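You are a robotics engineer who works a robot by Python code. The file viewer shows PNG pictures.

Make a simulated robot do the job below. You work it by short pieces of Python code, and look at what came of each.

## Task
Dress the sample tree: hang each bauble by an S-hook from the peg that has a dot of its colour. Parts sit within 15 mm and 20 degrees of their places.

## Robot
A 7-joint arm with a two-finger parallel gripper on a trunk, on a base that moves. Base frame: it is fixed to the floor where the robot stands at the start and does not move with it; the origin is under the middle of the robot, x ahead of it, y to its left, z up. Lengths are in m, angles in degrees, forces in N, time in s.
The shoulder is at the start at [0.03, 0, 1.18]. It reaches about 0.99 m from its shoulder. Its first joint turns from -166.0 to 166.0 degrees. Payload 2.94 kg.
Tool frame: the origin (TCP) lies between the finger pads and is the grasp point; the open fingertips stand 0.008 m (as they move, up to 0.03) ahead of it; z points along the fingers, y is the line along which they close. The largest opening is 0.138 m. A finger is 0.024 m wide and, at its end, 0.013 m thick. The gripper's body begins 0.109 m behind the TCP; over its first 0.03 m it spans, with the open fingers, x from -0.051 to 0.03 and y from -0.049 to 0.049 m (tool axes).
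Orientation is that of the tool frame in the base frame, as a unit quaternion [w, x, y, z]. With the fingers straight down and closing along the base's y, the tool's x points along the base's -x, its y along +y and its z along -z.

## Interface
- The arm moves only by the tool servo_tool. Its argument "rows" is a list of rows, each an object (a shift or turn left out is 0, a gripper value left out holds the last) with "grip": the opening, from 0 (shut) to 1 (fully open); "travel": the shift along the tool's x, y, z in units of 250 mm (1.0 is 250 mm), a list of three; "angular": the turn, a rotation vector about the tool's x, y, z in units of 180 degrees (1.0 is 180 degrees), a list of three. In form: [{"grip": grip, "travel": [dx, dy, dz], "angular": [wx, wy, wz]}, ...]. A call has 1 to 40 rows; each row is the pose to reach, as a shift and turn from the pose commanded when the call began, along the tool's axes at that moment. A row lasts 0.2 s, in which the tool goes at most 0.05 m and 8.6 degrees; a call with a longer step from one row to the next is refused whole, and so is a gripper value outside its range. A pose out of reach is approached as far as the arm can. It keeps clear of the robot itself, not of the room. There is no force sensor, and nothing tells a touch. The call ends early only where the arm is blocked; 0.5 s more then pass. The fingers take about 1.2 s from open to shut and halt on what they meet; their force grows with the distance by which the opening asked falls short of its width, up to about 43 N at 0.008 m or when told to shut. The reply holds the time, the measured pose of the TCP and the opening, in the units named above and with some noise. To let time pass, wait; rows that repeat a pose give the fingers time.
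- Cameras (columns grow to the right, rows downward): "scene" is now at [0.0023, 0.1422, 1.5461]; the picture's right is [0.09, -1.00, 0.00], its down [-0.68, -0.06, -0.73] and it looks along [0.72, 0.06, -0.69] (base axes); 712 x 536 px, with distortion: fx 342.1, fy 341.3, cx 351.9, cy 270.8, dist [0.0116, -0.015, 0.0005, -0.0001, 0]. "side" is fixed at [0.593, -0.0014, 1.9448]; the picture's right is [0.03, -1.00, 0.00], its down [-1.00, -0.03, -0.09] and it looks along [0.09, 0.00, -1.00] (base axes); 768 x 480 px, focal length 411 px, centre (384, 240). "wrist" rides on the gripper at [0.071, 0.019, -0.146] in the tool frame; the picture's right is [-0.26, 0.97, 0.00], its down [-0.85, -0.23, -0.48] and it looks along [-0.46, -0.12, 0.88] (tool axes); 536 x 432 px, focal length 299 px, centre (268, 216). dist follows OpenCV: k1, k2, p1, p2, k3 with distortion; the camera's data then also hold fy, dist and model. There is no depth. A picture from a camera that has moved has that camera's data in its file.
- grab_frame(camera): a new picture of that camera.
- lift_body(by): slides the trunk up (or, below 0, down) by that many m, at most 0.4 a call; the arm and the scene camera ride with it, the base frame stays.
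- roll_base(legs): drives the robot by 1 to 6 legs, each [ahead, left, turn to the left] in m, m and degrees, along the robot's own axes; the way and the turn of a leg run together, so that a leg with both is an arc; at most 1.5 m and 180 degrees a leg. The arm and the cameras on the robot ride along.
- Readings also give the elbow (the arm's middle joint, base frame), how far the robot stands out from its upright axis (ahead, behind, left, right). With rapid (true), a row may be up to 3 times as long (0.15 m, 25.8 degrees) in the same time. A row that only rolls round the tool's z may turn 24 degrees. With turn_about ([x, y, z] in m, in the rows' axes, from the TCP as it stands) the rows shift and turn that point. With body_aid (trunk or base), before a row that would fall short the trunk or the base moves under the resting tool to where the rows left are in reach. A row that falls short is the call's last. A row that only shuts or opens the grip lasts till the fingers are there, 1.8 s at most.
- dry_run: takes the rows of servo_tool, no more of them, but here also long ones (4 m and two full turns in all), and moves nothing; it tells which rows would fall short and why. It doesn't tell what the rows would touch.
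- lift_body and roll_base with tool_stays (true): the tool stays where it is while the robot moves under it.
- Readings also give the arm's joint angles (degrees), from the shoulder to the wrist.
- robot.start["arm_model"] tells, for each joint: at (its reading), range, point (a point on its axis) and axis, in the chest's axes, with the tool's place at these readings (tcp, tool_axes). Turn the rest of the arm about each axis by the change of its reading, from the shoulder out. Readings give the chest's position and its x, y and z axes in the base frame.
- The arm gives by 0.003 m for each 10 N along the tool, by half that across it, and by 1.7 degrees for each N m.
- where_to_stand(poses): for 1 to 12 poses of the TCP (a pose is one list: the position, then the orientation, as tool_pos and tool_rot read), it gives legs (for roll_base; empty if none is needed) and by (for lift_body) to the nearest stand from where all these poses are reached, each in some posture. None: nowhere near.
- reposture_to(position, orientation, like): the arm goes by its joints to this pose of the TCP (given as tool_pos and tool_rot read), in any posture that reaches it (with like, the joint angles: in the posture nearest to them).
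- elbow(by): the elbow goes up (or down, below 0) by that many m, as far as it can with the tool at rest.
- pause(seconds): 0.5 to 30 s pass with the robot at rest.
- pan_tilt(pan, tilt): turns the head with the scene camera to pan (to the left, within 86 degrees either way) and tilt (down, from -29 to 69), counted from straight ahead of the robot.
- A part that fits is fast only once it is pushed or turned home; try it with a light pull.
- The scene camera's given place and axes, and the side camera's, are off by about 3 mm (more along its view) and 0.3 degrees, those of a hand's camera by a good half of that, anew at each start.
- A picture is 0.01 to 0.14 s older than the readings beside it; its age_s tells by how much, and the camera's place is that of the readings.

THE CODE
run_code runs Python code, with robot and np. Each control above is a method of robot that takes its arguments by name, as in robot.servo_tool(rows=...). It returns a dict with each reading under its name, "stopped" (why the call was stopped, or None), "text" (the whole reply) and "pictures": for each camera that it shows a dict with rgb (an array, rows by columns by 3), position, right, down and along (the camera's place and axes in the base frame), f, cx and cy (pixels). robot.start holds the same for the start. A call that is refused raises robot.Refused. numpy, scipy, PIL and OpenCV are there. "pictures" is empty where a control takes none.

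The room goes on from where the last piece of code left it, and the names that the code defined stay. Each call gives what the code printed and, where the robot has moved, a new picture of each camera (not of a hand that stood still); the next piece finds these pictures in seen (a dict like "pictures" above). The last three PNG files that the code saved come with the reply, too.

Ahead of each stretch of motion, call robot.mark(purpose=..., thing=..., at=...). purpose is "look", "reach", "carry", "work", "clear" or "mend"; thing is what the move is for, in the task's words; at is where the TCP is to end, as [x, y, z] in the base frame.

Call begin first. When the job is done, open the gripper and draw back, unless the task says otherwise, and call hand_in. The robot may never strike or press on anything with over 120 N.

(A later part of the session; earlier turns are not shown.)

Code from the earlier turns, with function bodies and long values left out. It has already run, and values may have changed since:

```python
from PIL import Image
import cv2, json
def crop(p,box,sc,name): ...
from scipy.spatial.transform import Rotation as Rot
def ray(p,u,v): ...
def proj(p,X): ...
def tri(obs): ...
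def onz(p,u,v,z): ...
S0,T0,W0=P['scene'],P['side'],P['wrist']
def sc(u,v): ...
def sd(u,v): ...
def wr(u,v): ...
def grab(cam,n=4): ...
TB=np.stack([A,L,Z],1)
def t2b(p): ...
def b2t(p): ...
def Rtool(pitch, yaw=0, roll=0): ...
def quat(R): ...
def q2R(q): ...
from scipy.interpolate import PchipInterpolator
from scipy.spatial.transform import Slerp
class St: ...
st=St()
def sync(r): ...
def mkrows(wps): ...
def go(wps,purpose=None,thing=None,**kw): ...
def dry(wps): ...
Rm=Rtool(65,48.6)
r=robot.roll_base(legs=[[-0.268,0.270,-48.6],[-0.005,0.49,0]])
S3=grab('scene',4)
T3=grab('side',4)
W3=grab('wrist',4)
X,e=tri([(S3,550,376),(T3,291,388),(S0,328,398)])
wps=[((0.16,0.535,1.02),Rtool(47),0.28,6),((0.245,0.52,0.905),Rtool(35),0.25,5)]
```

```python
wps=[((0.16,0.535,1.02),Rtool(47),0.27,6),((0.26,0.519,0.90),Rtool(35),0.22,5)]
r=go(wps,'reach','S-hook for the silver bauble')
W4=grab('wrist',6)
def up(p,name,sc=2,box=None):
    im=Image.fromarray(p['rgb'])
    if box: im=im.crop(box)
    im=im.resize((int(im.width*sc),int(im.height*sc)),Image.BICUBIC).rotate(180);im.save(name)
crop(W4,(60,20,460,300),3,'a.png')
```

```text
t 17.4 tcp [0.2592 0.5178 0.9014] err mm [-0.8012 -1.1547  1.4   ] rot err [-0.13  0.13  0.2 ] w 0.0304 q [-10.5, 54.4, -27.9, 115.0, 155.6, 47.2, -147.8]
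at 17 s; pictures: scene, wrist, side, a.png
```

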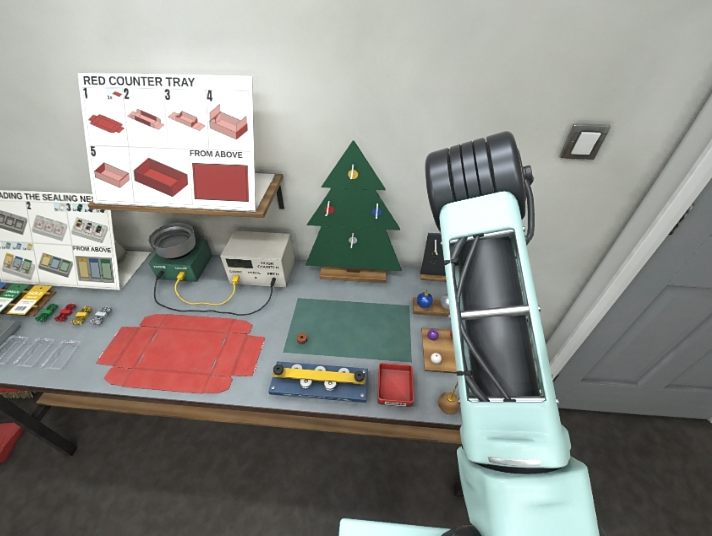

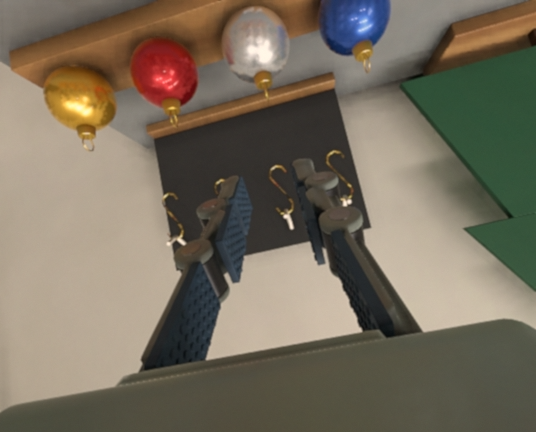

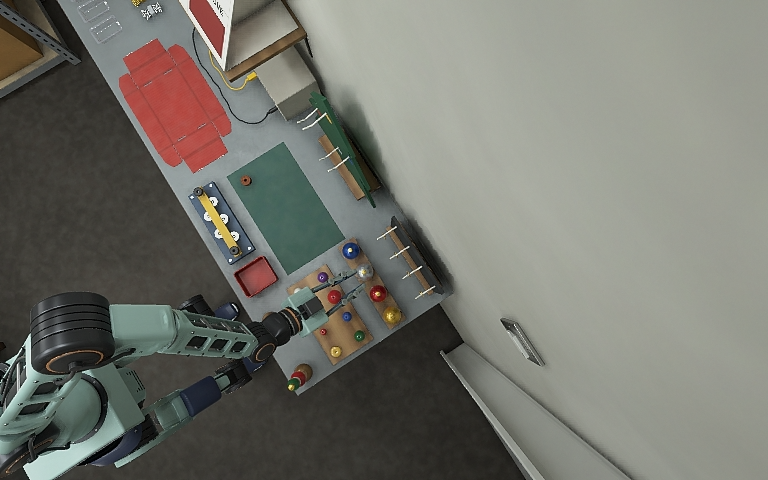

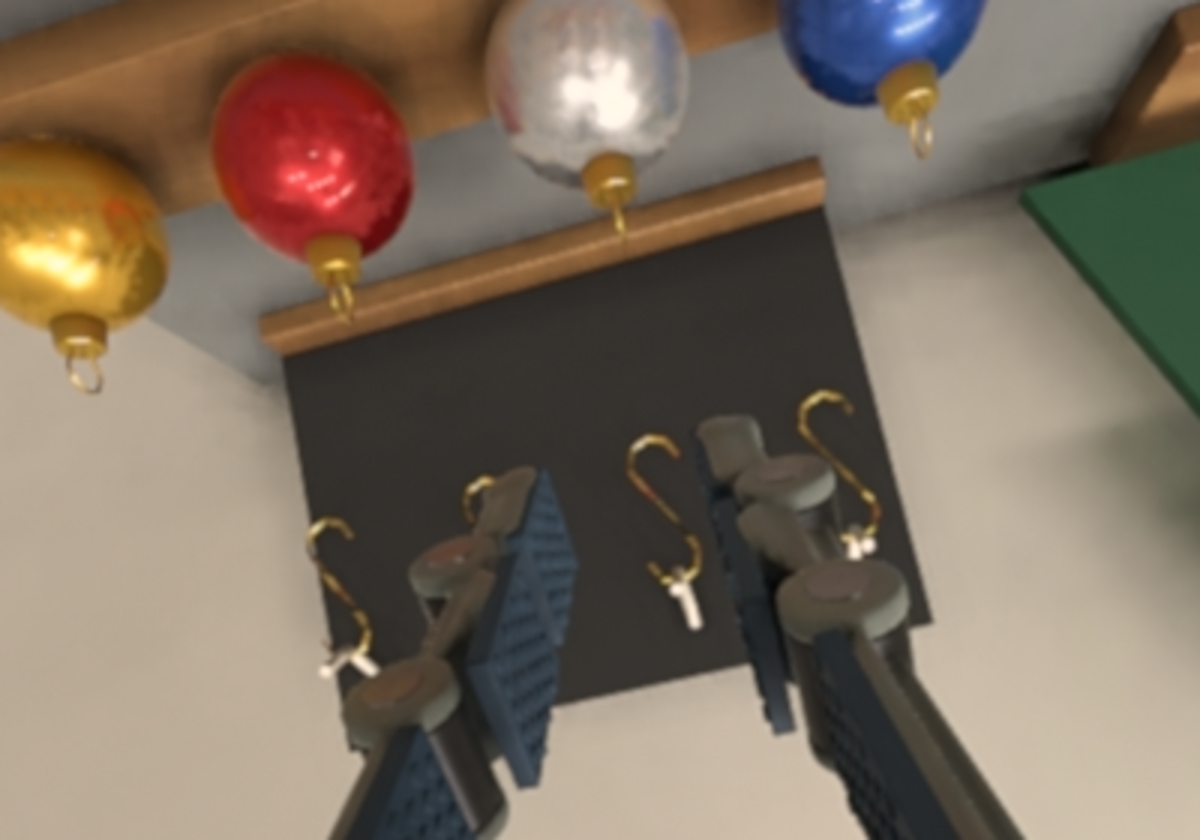

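```python
from PIL import ImageDraw
def rect(p,c,e1,e2,w,h,res=0.0001,grid=0.005,gam=1.0,pts=None):
    # plane through c (table frame), picture right=e1, picture up=e2
    c=np.array(c,float);e1=np.array(e1,float);e2=np.array(e2,float)
    nx,ny=int(round(w/res)),int(round(h/res))
    xs=(np.arange(nx)-nx/2)*res;ys=-(np.arange(ny)-ny/2)*res
    X=c+xs[None,:,None]*e1+ys[:,None,None]*e2
    uv=proj(p,t2b(X.reshape(-1,3))).reshape(ny,nx,2).astype(np.float32)
    im=cv2.remap(p['rgb'],uv[...,0]-PO,uv[...,1]-PO,cv2.INTER_CUBIC)
    if gam!=1: im=(255*(im/255.)**gam).astype(np.uint8)
    im=Image.fromarray(im);d=ImageDraw.Draw(im)
    if grid:
        c1=c@e1;c2=c@e2
        g1=np.arange(np.ceil((c1-w/2)/grid),(c1+w/2)/grid)*grid;g2=np.arange(np.ceil((c2-h/2)/grid),(c2+h/2)/grid)*grid
        for a_ in g1:
            x=(a_-c1)/res+nx/2;d.text((x-8,0),'%d'%abs(round(a_*1000)),fill=(0,255,255))
            for b_ in g2:
                y=-(b_-c2)/res+ny/2;d.ellipse((x-1,y-1,x+1,y+1),fill=(0,255,255))
        for b_ in g2:
            y=-(b_-c2)/res+ny/2;d.text((0,y-5),'%d'%abs(round(b_*1000)),fill=(0,255,255))
    if pts is not None:
        o=b2t(p['position']);n=np.cross(e1,e2)
        for q in pts:
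            q=np.array(q);q=o+(q-o)*((c-o)@n)/((q-o)@n)
            x=(q-c)@e1/res+nx/2;y=-(q-c)@e2/res+ny/2;d.ellipse((x-1.5,y-1.5,x+1.5,y+1.5),fill=(255,0,255))
    return im
PO=0.0
def front(p,c,w,h,**k): return rect(p,c,(0,-1,0),(0,0,1),w,h,**k)
def hcat(ims,name):
    o=Image.new('RGB',(sum(i.width for i in ims)+4*len(ims),max(i.height for i in ims)));x=0
    for i in ims: o.paste(i,(x,0));x+=i.width+4
    o.save(name)
print(b2t(W4['position']))
hcat([front(W4,(0.397,l,0.868),0.035,0.07,gam=0.7) for l in(0.578,0.518,0.397)],'a.png')
hcat([front(W4,(0.299,l,0.805),0.03,0.04,res=0.00008) for l in(0.6015,0.529,0.457,0.384)],'b.png')
```

```text
[0.0985 0.5357 0.9277]
at 17 s; pictures: a.png, b.png
```

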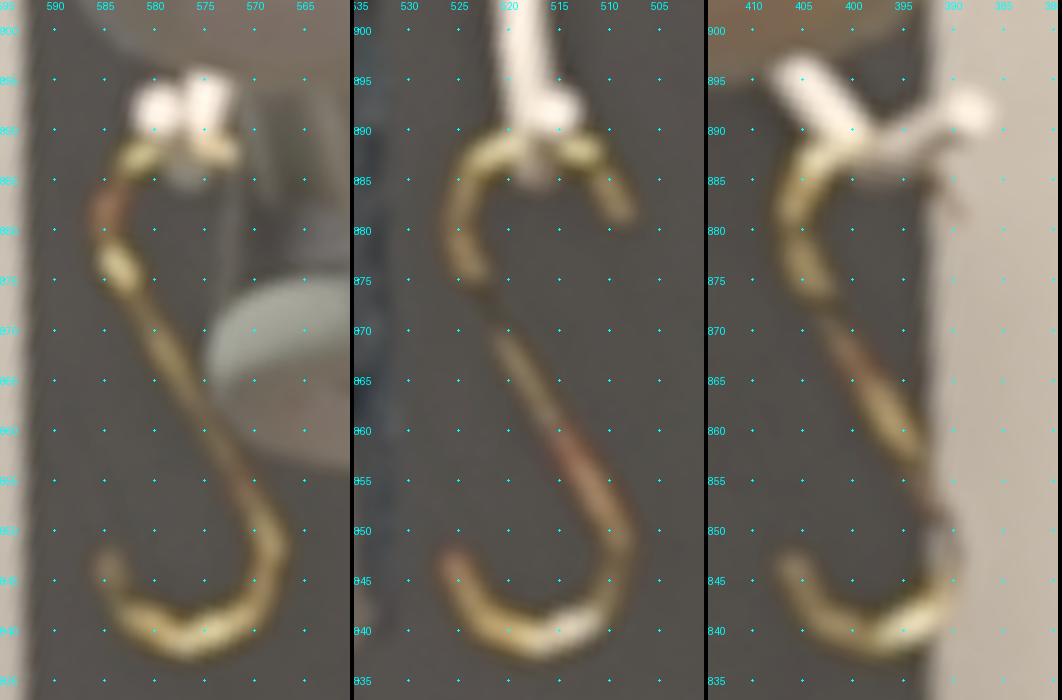

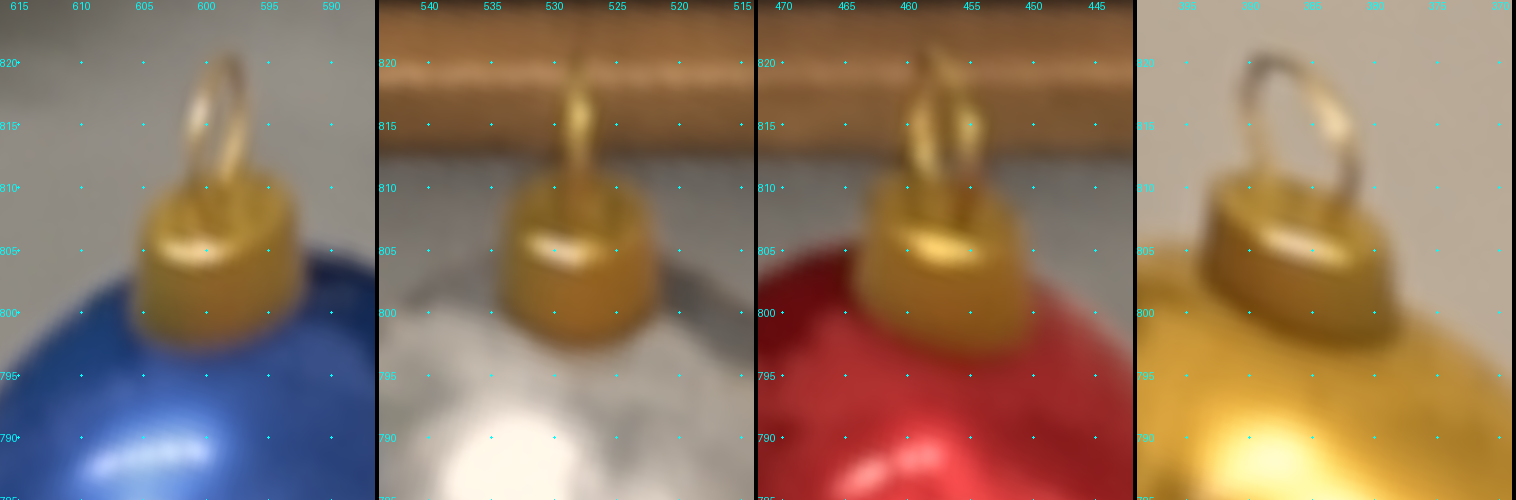

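```python
def cam_in_tool(p,r):
    R=q2R(r['tool_rot']);t=np.array(r['tool_pos'])
    q=dict(p);q['position']=R.T@(p['position']-t)
    for k in('right','down','along'):q[k]=R.T@p[k]
    return q
C4=cam_in_tool(W4,r);print({k:v for k,v in C4.items() if k!='rgb'})
C0=cam_in_tool(W0,robot.start);print({k:v for k,v in C0.items() if k!='rgb'})
def astab(C):
    q=dict(C)
    for k in('position','right','down','along'):q[k]=t2b(C[k])
    return q
# rectify the -y pad's face: picture right = tool z, up = -tool x
hcat([rect(astab(C4),(0,-0.0152,0.0),(0,0,1),(-1,0,0),0.09,0.05,gam=0.6)],'a.png')
hcat([rect(astab(C0),(0,-0.069,-0.01),(0,0,1),(-1,0,0),0.09,0.05,gam=0.6)],'b.png')
T4=grab('side',4)
crop(T4,(300,245,390,325),10,'c.png')
```

```text
{'position': array([ 0.0709,  0.0184, -0.1466]), 'right': array([-0.2617,  0.9652,  0.0014]), 'down': array([-0.8495, -0.2295, -0.475 ]), 'along': array([-0.4581, -0.1255,  0.88  ]), 'f': 299.4, 'cx': 268.0, 'cy': 216.0, 'age_s': 0.112}
{'position': array([ 0.0706,  0.0178, -0.146 ]), 'right': array([-0.2612,  0.9653,  0.0009]), 'down': array([-0.8498, -0.2296, -0.4745]), 'along': array([-0.4577, -0.1248,  0.8803]), 'f': 299.4, 'cx': 268.0, 'cy': 216.0, 'age_s': 0.106}
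at 17 s; pictures: a.png, b.png, c.png
```

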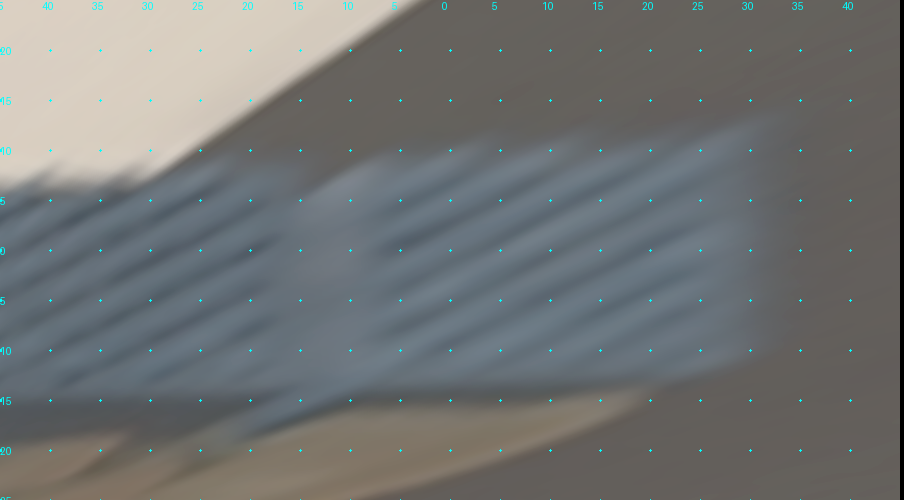

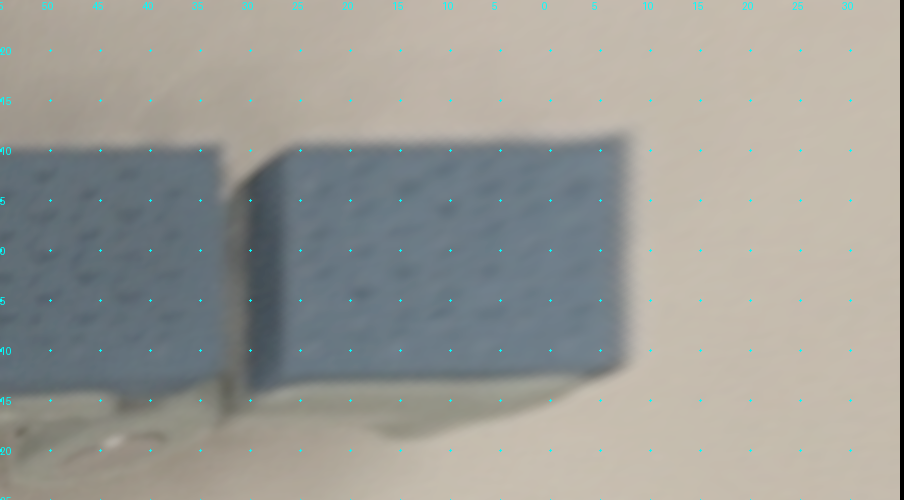

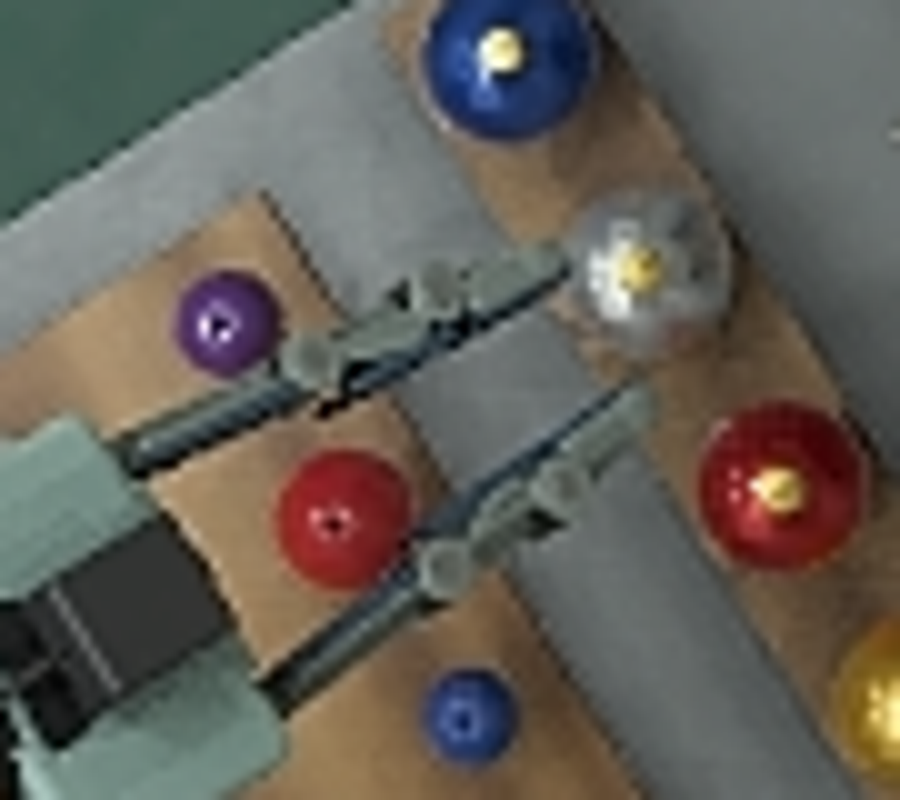

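```python
def top(p,c,w,h,**k): return rect(p,c,(0,-1,0),(1,0,0),w,h,**k)
for i in range(4):
    q=robot.grab_frame(camera='wrist')['pictures']['wrist'];print(b2t(q['position']),b2t(q['along']))
hcat([top(T4,(0.40,0.487,0.886),0.24,0.08,res=0.0002,grid=0.01)],'a.png')
hcat([top(T3,(0.299,0.492,0.808),0.27,0.06,res=0.0002,grid=0.01)],'b.png')
hcat([front(W3,(0.397,l,0.868),0.035,0.07,gam=0.7) for l in(0.578,0.518)]+[front(W3,(0.299,l,0.805),0.03,0.04) for l in(0.6015,0.529)],'c.png')
```

```text
[0.0985 0.5357 0.9277] [ 0.9838 -0.1224 -0.1314]
[0.0985 0.5357 0.9277] [ 0.9838 -0.1224 -0.1314]
[0.0985 0.5357 0.9277] [ 0.9838 -0.1224 -0.1314]
[0.0985 0.5357 0.9277] [ 0.9838 -0.1224 -0.1314]
at 17 s; pictures: a.png, b.png, c.png
```

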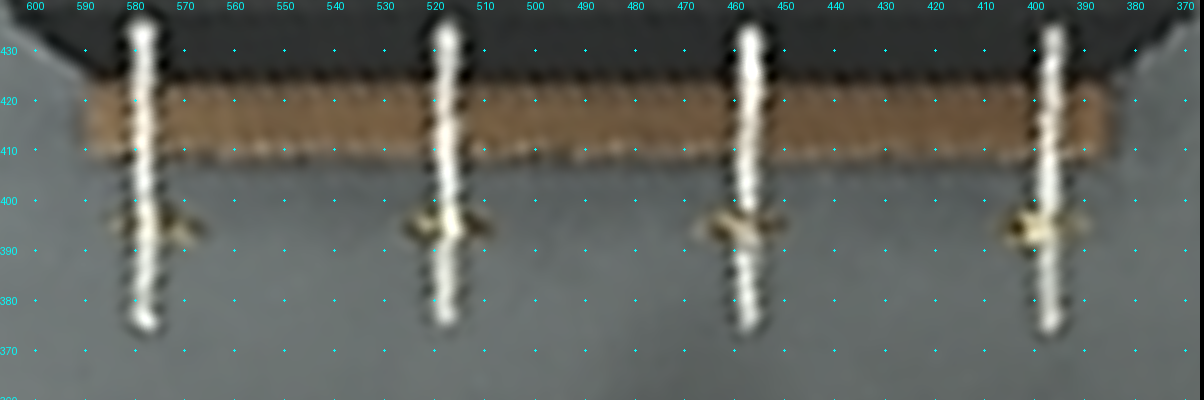

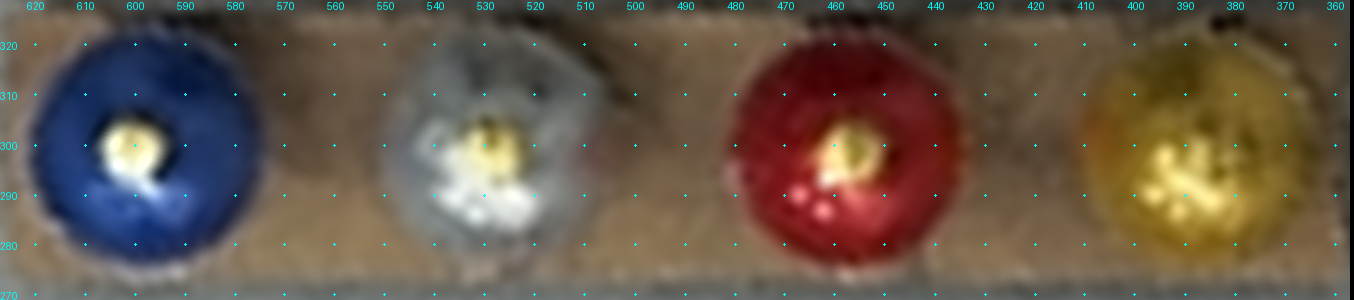

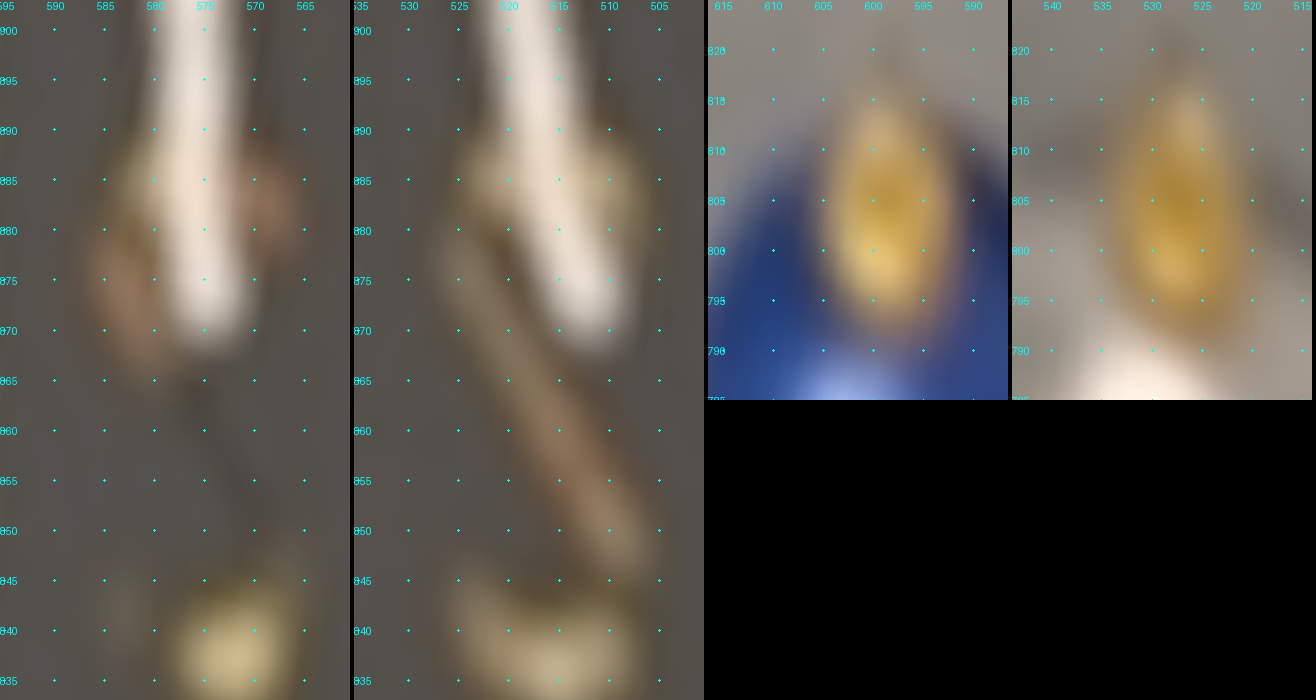

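```python
GP=np.array([0,0,0.018])
def tcp_for(Gt,R,gp=GP): return np.array(Gt,float)-b2t(R@gp)
R35=Rtool(35)
LOG=[]
def look(n=6):
    W=grab('wrist',n);W['r']=st.r;W['cp']=st.p.copy();W['cR']=st.R.copy();LOG.append(W)
    print('cam in cmd tool',st.R.T@(W['position']-st.p),st.R.T@W['along'],st.R.T@W['right'])
    return W
look(1)
wps=[(tcp_for((0.35,0.517,0.884),R35),R35,0.22,3),(tcp_for((0.395,0.517,0.881),R35),R35,0.22,4)]
r=go(wps,'reach','S-hook for the silver bauble')
W5=look()
hcat([front(W5,(0.395,0.517,0.868),0.07,0.08,gam=0.7),front(W5,(0.395,0.457,0.868),0.04,0.08,gam=0.7),front(W5,(0.395,0.577,0.868),0.04,0.08,gam=0.7)],'a.png')
```

```text
cam in cmd tool [ 0.0699  0.0167 -0.1482] [-0.4566 -0.1224  0.8812] [-0.258   0.9662  0.0005]
t 19.3 tcp [0.3796 0.5164 0.8913] err mm [-0.694  -0.6385 -0.0244] rot err [-0.03 -0.06 -0.1 ] w 0.0304 q [-5.5, 62.9, -23.1, 88.8, 148.9, 31.4, -138.4]
cam in cmd tool [ 0.0708  0.0169 -0.1459] [-0.4586 -0.1268  0.8796] [-0.2644  0.9643  0.0012]
at 19 s; pictures: scene, wrist, side, a.png
```

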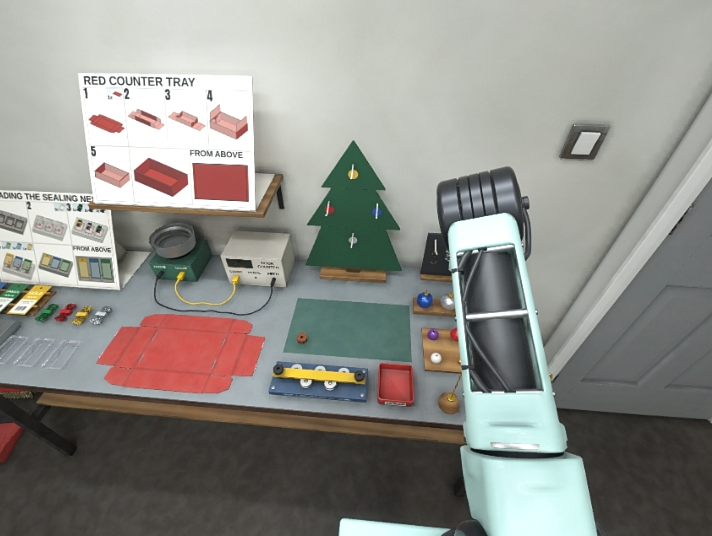

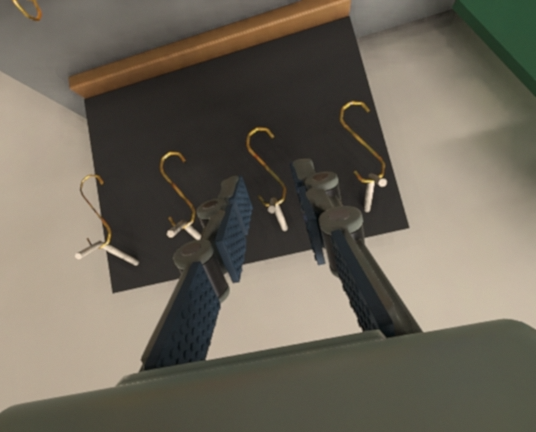

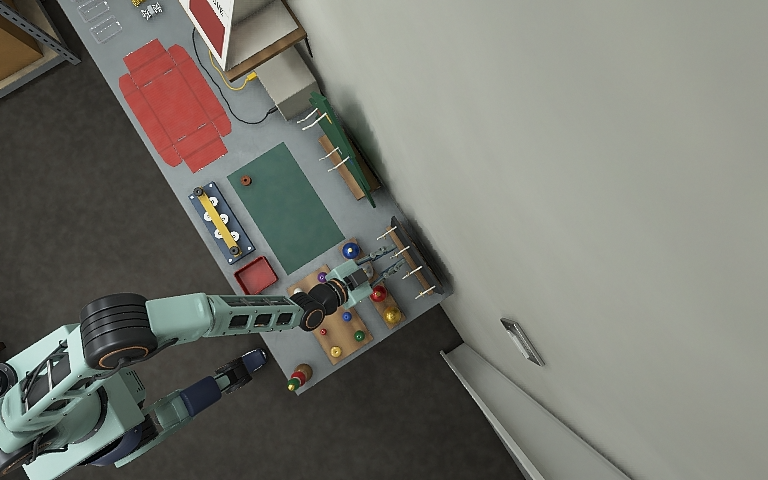

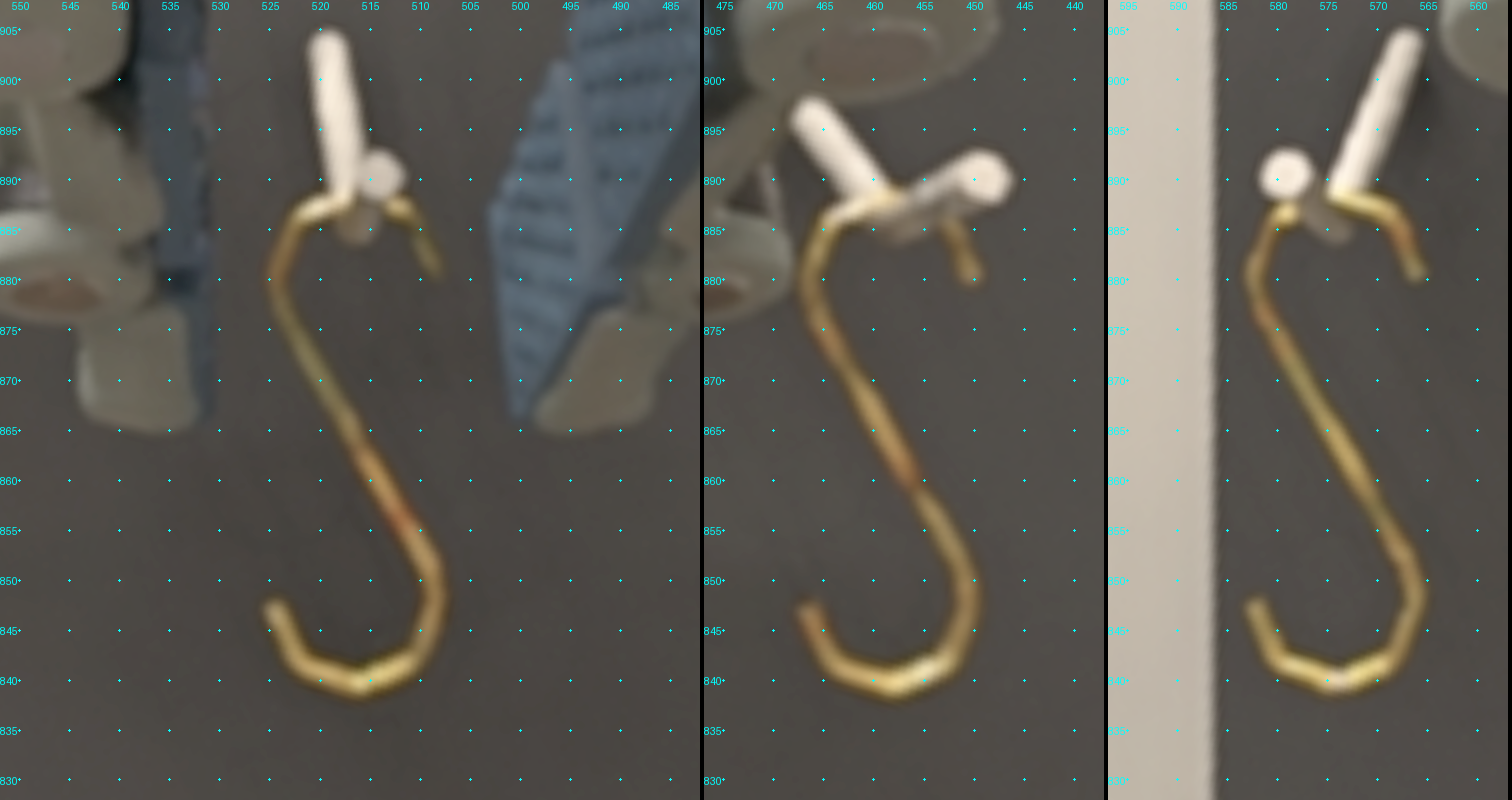

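```python
T5=grab('side',6)
tipu=b2t(st.p+st.R@np.array([-0.012,0,0.029]));print('upper tip corner',tipu)
hcat([top(T5,(0.39,0.517,0.886),0.10,0.10,res=0.000125,grid=0.01)],'a.png')
# hook model: nodes (l,z) from the hook's centre
def hook_nodes(Rr=0.008,H=0.016):
    ang=np.radians([180,225,270,315,360,385])
    lo=np.stack([-Rr*np.cos(ang),-H+Rr*np.sin(ang)],1)
    return np.vstack([lo,-lo[::-1]])
def dens(n,step=0.001):
    o=[]
    for a_,b_ in zip(n[:-1],n[1:]):
        k=max(1,int(round(np.linalg.norm(b_-a_)/step)))
        o+=[a_+(b_-a_)*i/k for i in range(k)]
    return np.array(o+[n[-1]])
def unrect(p,q):  # table point -> observation
    u,v=proj(p,t2b(q));return (p,u,v)
for nm,q4,q5 in [('r2 bottom',(0.397,0.517,0.839),(0.395,0.5162,0.8397)),('r1 bottom',(0.397,0.5768,0.839),(0.395,0.5742,0.840)),
   ('r2 tip',(0.397,0.5155,0.8918),(0.395,0.5138,0.8905)),('r1 tip',(0.397,0.5797,0.8918),(0.395,0.5792,0.8906))]:
    X,e=tri([unrect(W4,q4),unrect(W5,q5)]);print(nm,b2t(X),e)
hcat([front(W5,(0.395,0.40,0.868),0.06,0.08,gam=0.7)],'b.png')
```

```text
upper tip corner [0.4109 0.517  0.8845]
r2 bottom [0.3942 0.5167 0.8399] [0.0005, 0.0005]
r1 bottom [0.4046 0.5771 0.8363] [0.0009, 0.0009]
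r2 tip [0.3531 0.5185 0.897 ] [0.0001, 0.0001]
r1 tip [0.3936 0.579  0.8915] [0.0007, 0.0007]
at 19 s; pictures: a.png, b.png
```

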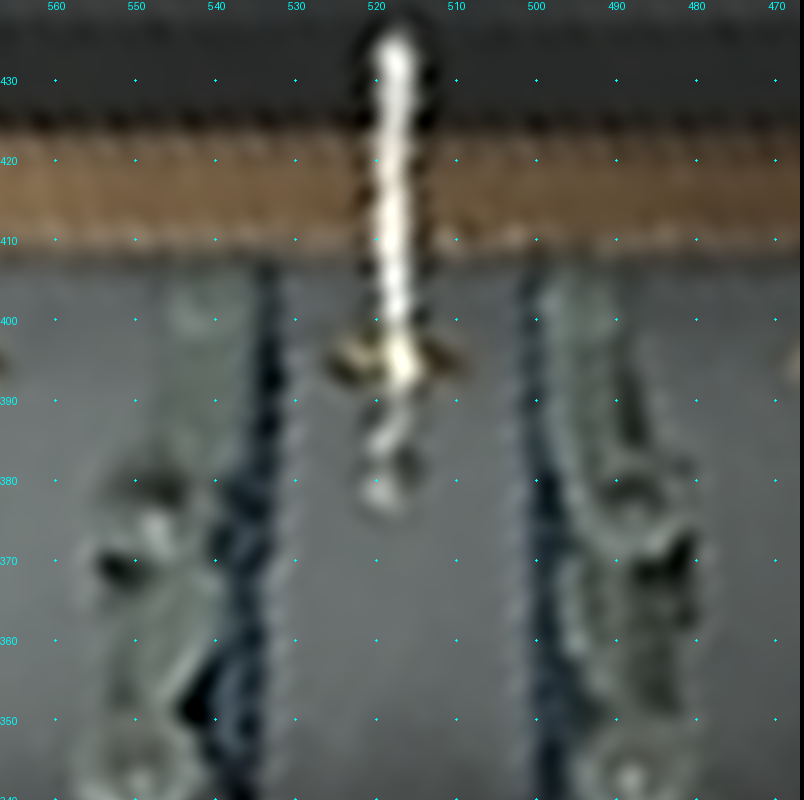

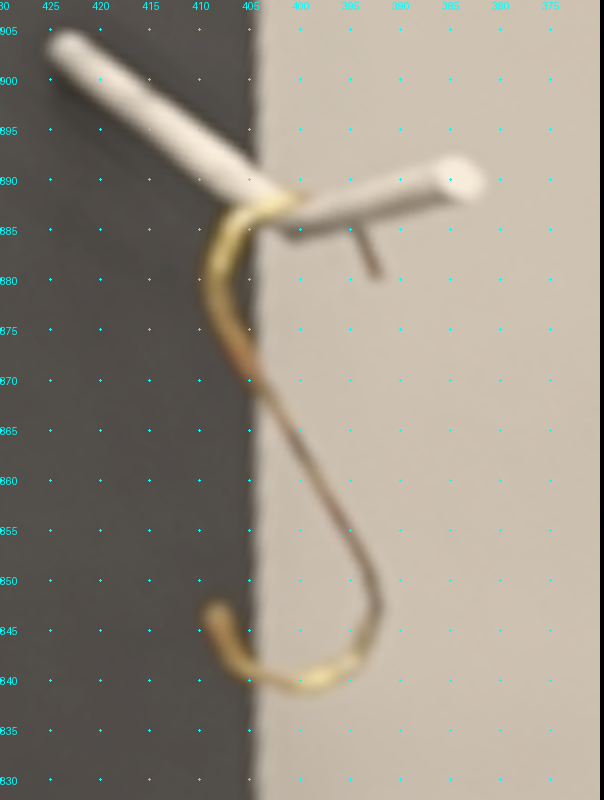

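```python
def mkrows(wps):
    ts=[0];ps=[st.p];Rs=[st.R];gs=[st.g];gl=[]
    for p,R,g,n in wps:
        ts.append(ts[-1]+n);ps.append(ps[-1] if p is None else t2b(p));Rs.append(Rs[-1] if R is None else R);gs.append(gs[-1] if g is None else g);gl+=[gs[-1]]*n
    pt=b2t(np.array(ps))
    f=PchipInterpolator(ts,pt) if len(ts)>2 else (lambda t:pt[0]+(pt[1]-pt[0])*t/ts[1])
    sl=Slerp(ts,Rot.from_matrix(Rs));rows=[]
    for t in range(1,ts[-1]+1):
        p=t2b(f(t));R=sl(t).as_matrix()
        rows.append({'grip':float(gl[t-1]),'travel':[float(v) for v in st.R.T@(p-st.p)/0.25],'angular':[float(v) for v in Rot.from_matrix(st.R.T@R).as_rotvec()/np.pi]})
    return rows,ps[-1],Rs[-1],gs[-1]
wps=[(tcp_for((0.399,0.517,0.8805),R35),R35,0.18,2),(None,None,0.15,1),(None,None,0.105,1)]
r=go(wps,'reach','S-hook for the silver bauble')
W6=look();T6=grab('side',6)
hcat([front(W6,(0.401,0.517,0.868),0.07,0.08,gam=0.7),top(T6,(0.39,0.517,0.886),0.08,0.10,res=0.000125,grid=0.01)],'a.png')
```

```text
t 20.4 tcp [0.3828 0.515  0.8906] err mm [-1.5002 -1.9985 -0.2244] rot err [ 0.02  0.08 -0.31] w 0.0181 q [-5.4, 63.3, -23.0, 87.8, 148.6, 30.8, -138.0]
cam in cmd tool [ 0.0715  0.0168 -0.1462] [-0.458  -0.1262  0.8799] [-0.2632  0.9647  0.0013]
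at 20 s; pictures: scene, wrist, side, a.png
```

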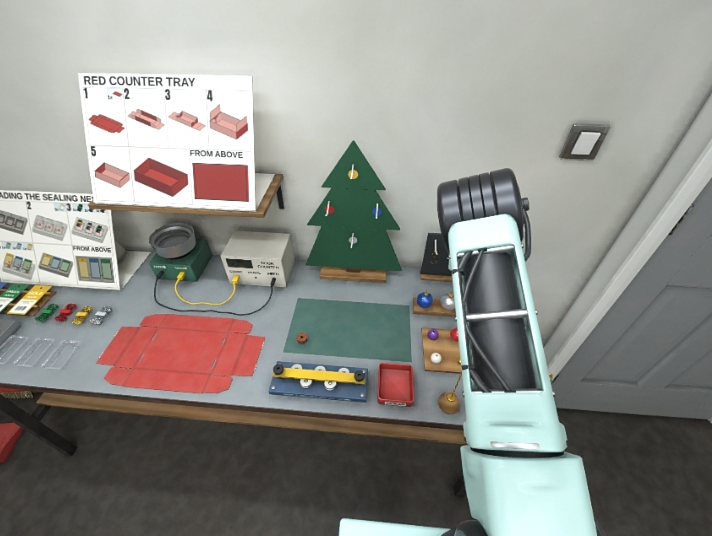

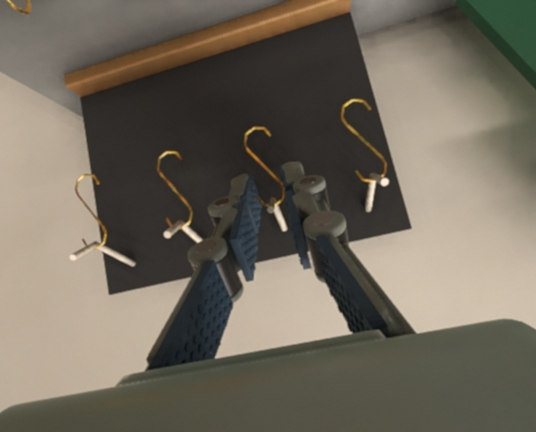

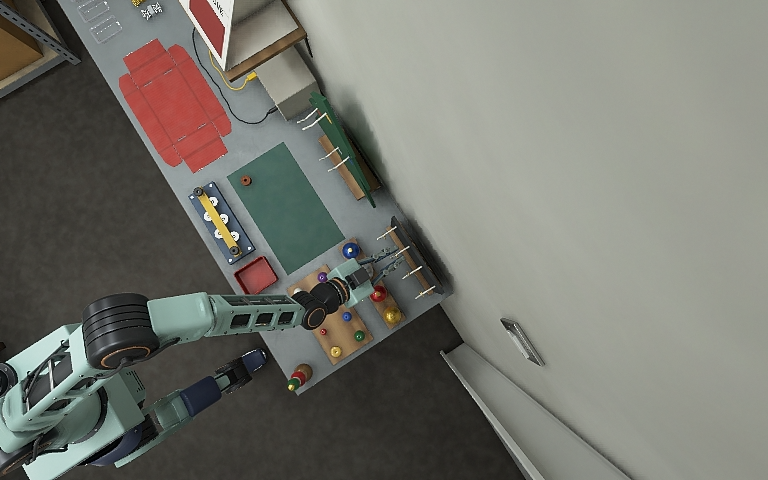

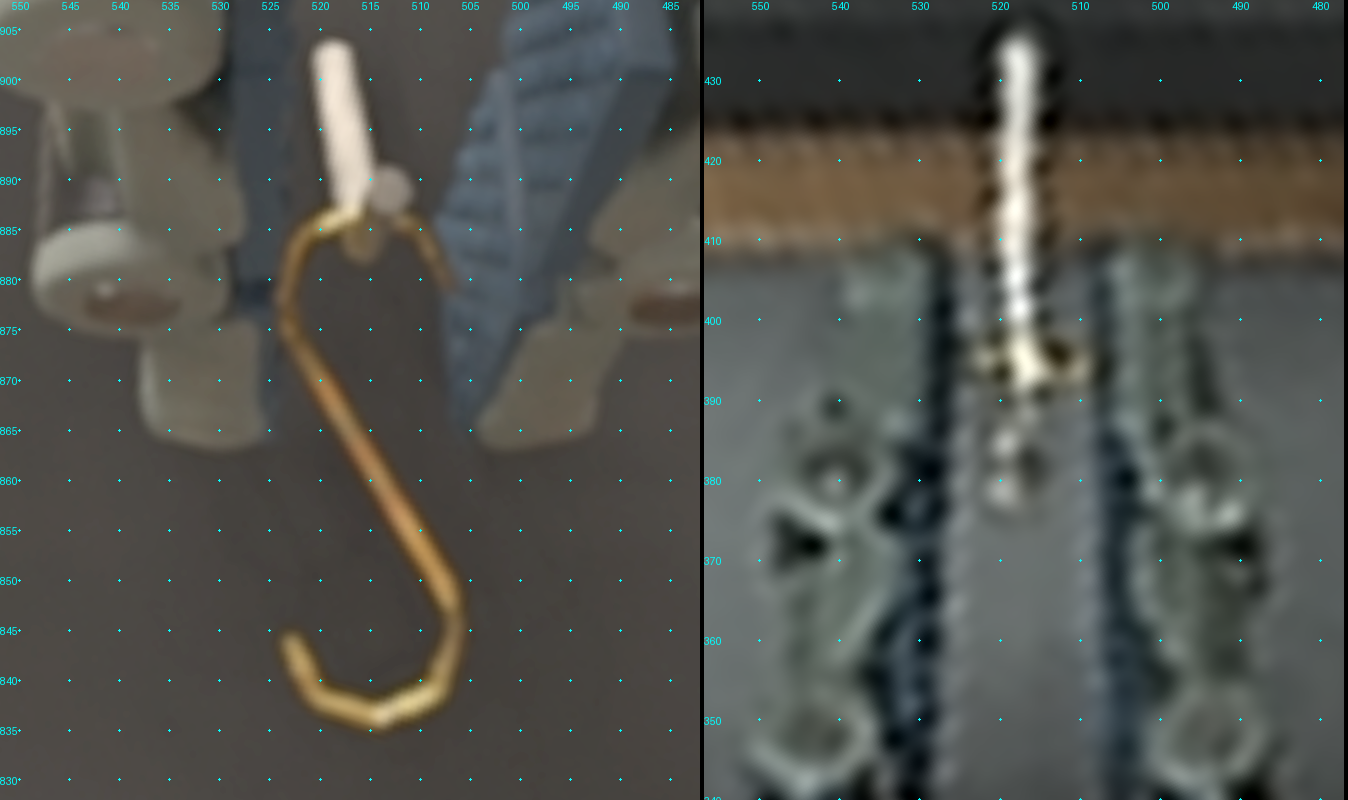

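```python
CAM_P=np.array([0.0710,0.0169,-0.1461])
def hook_from_plane(W,a_,lz):
    # hook nodes given on plane a_ in picture W -> in the camera's own frame
    X=t2b(np.array([[a_,l/1000,z/1000] for l,z in lz]))
    return (X-W['position'])@camR(W)
def camR(W):
    M=np.stack([W['right'],W['down'],W['along']],1);u,_,vt=np.linalg.svd(M);return u@vt
CAM_R=st.R.T@camR(W6)
lz=[(523,844),(520.3,838.4),(514.2,836.3),(508.4,838.8),(506.4,844.5),(507,849),(523,875.5),(523.3,880),(521.3,884.5),(515.5,886.7),(509.8,884.8),(507.2,879.5)]
Hc=hook_from_plane(W6,0.401,lz)
Ht=Hc@CAM_R.T+CAM_P
print(Ht)
Rr=Rtool(35,0,-30)
p0=b2t(st.p)
pre=tcp_for((0.304,0.516,0.818),Rr,Ht[0]);print(pre)
wps=[(p0+[0,0,0.009],None,None,2),(p0+[-0.035,0,0.011],None,None,3),(pre+[0.02,-0.003,0.025],Rtool(35,0,-20),None,4),(pre,Rr,None,4)]
dry(wps)
```

```text
[[ 0.0283  0.0061  0.0406]
 [ 0.0329  0.0034  0.0438]
 [ 0.0346 -0.0027  0.045 ]
 [ 0.0325 -0.0085  0.0436]
 [ 0.0279 -0.0105  0.0403]
 [ 0.0242 -0.0099  0.0378]
 [ 0.0025  0.0061  0.0226]
 [-0.0012  0.0064  0.02  ]
 [-0.0049  0.0044  0.0174]
 [-0.0067 -0.0014  0.0161]
 [-0.0052 -0.0071  0.0172]
 [-0.0008 -0.0097  0.0203]]
[0.2869 0.5339 0.8613]
every row is in reach
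at 20 s; pictures: scene, wrist, side
```

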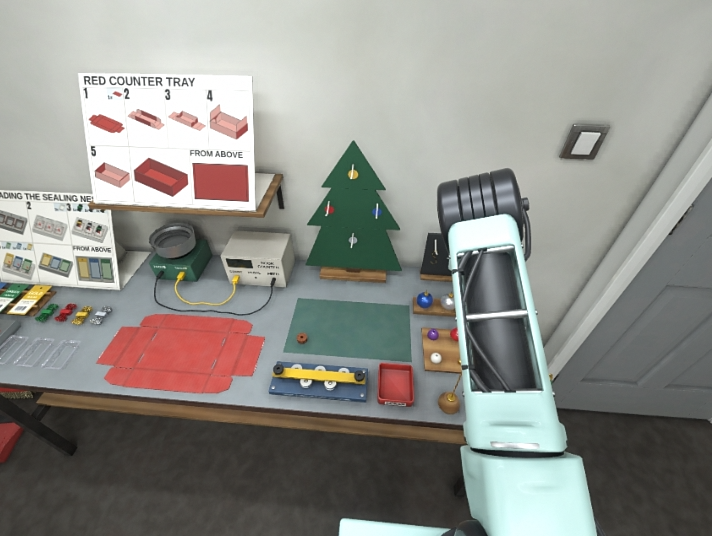

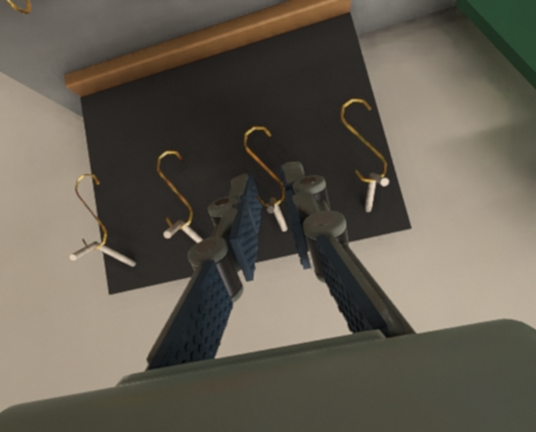

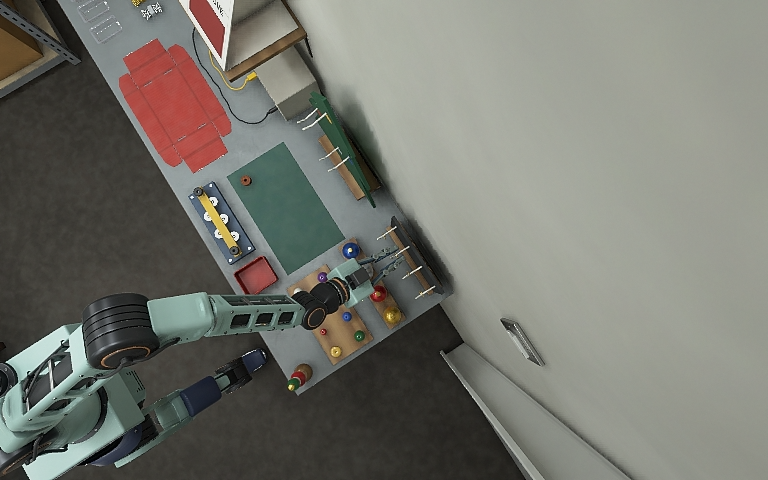

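```python
r=go(wps,'carry','S-hook to the silver bauble\'s eye')
W7=look();T7=grab('side',6)
def hookpts(W,Hc): return b2t(Hc@camR(W).T+W['position'])
h=hookpts(W7,Hc);print(h[[0,2,9]])
hcat([front(W7,(0.304,0.522,0.83),0.07,0.08,gam=0.8,pts=h),top(T7,(0.30,0.522,0.815),0.08,0.10,res=0.000125,grid=0.01)],'a.png')
```

```text
t 23.4 tcp [0.2869 0.5332 0.8615] err mm [-0.0553 -0.7112  0.2073] rot err [ 0.15 -0.09  0.34] w 0.0181 q [-56.4, 109.7, -75.9, 107.8, 164.2, 40.8, -97.8]
cam in cmd tool [ 0.0718  0.0179 -0.1441] [-0.4625 -0.1254  0.8777] [-0.2626  0.965  -0.0006]
[[0.3055 0.5165 0.8166]
 [0.3056 0.5051 0.8144]
 [0.3053 0.5314 0.8574]]
at 23 s; pictures: scene, wrist, side, a.png
```

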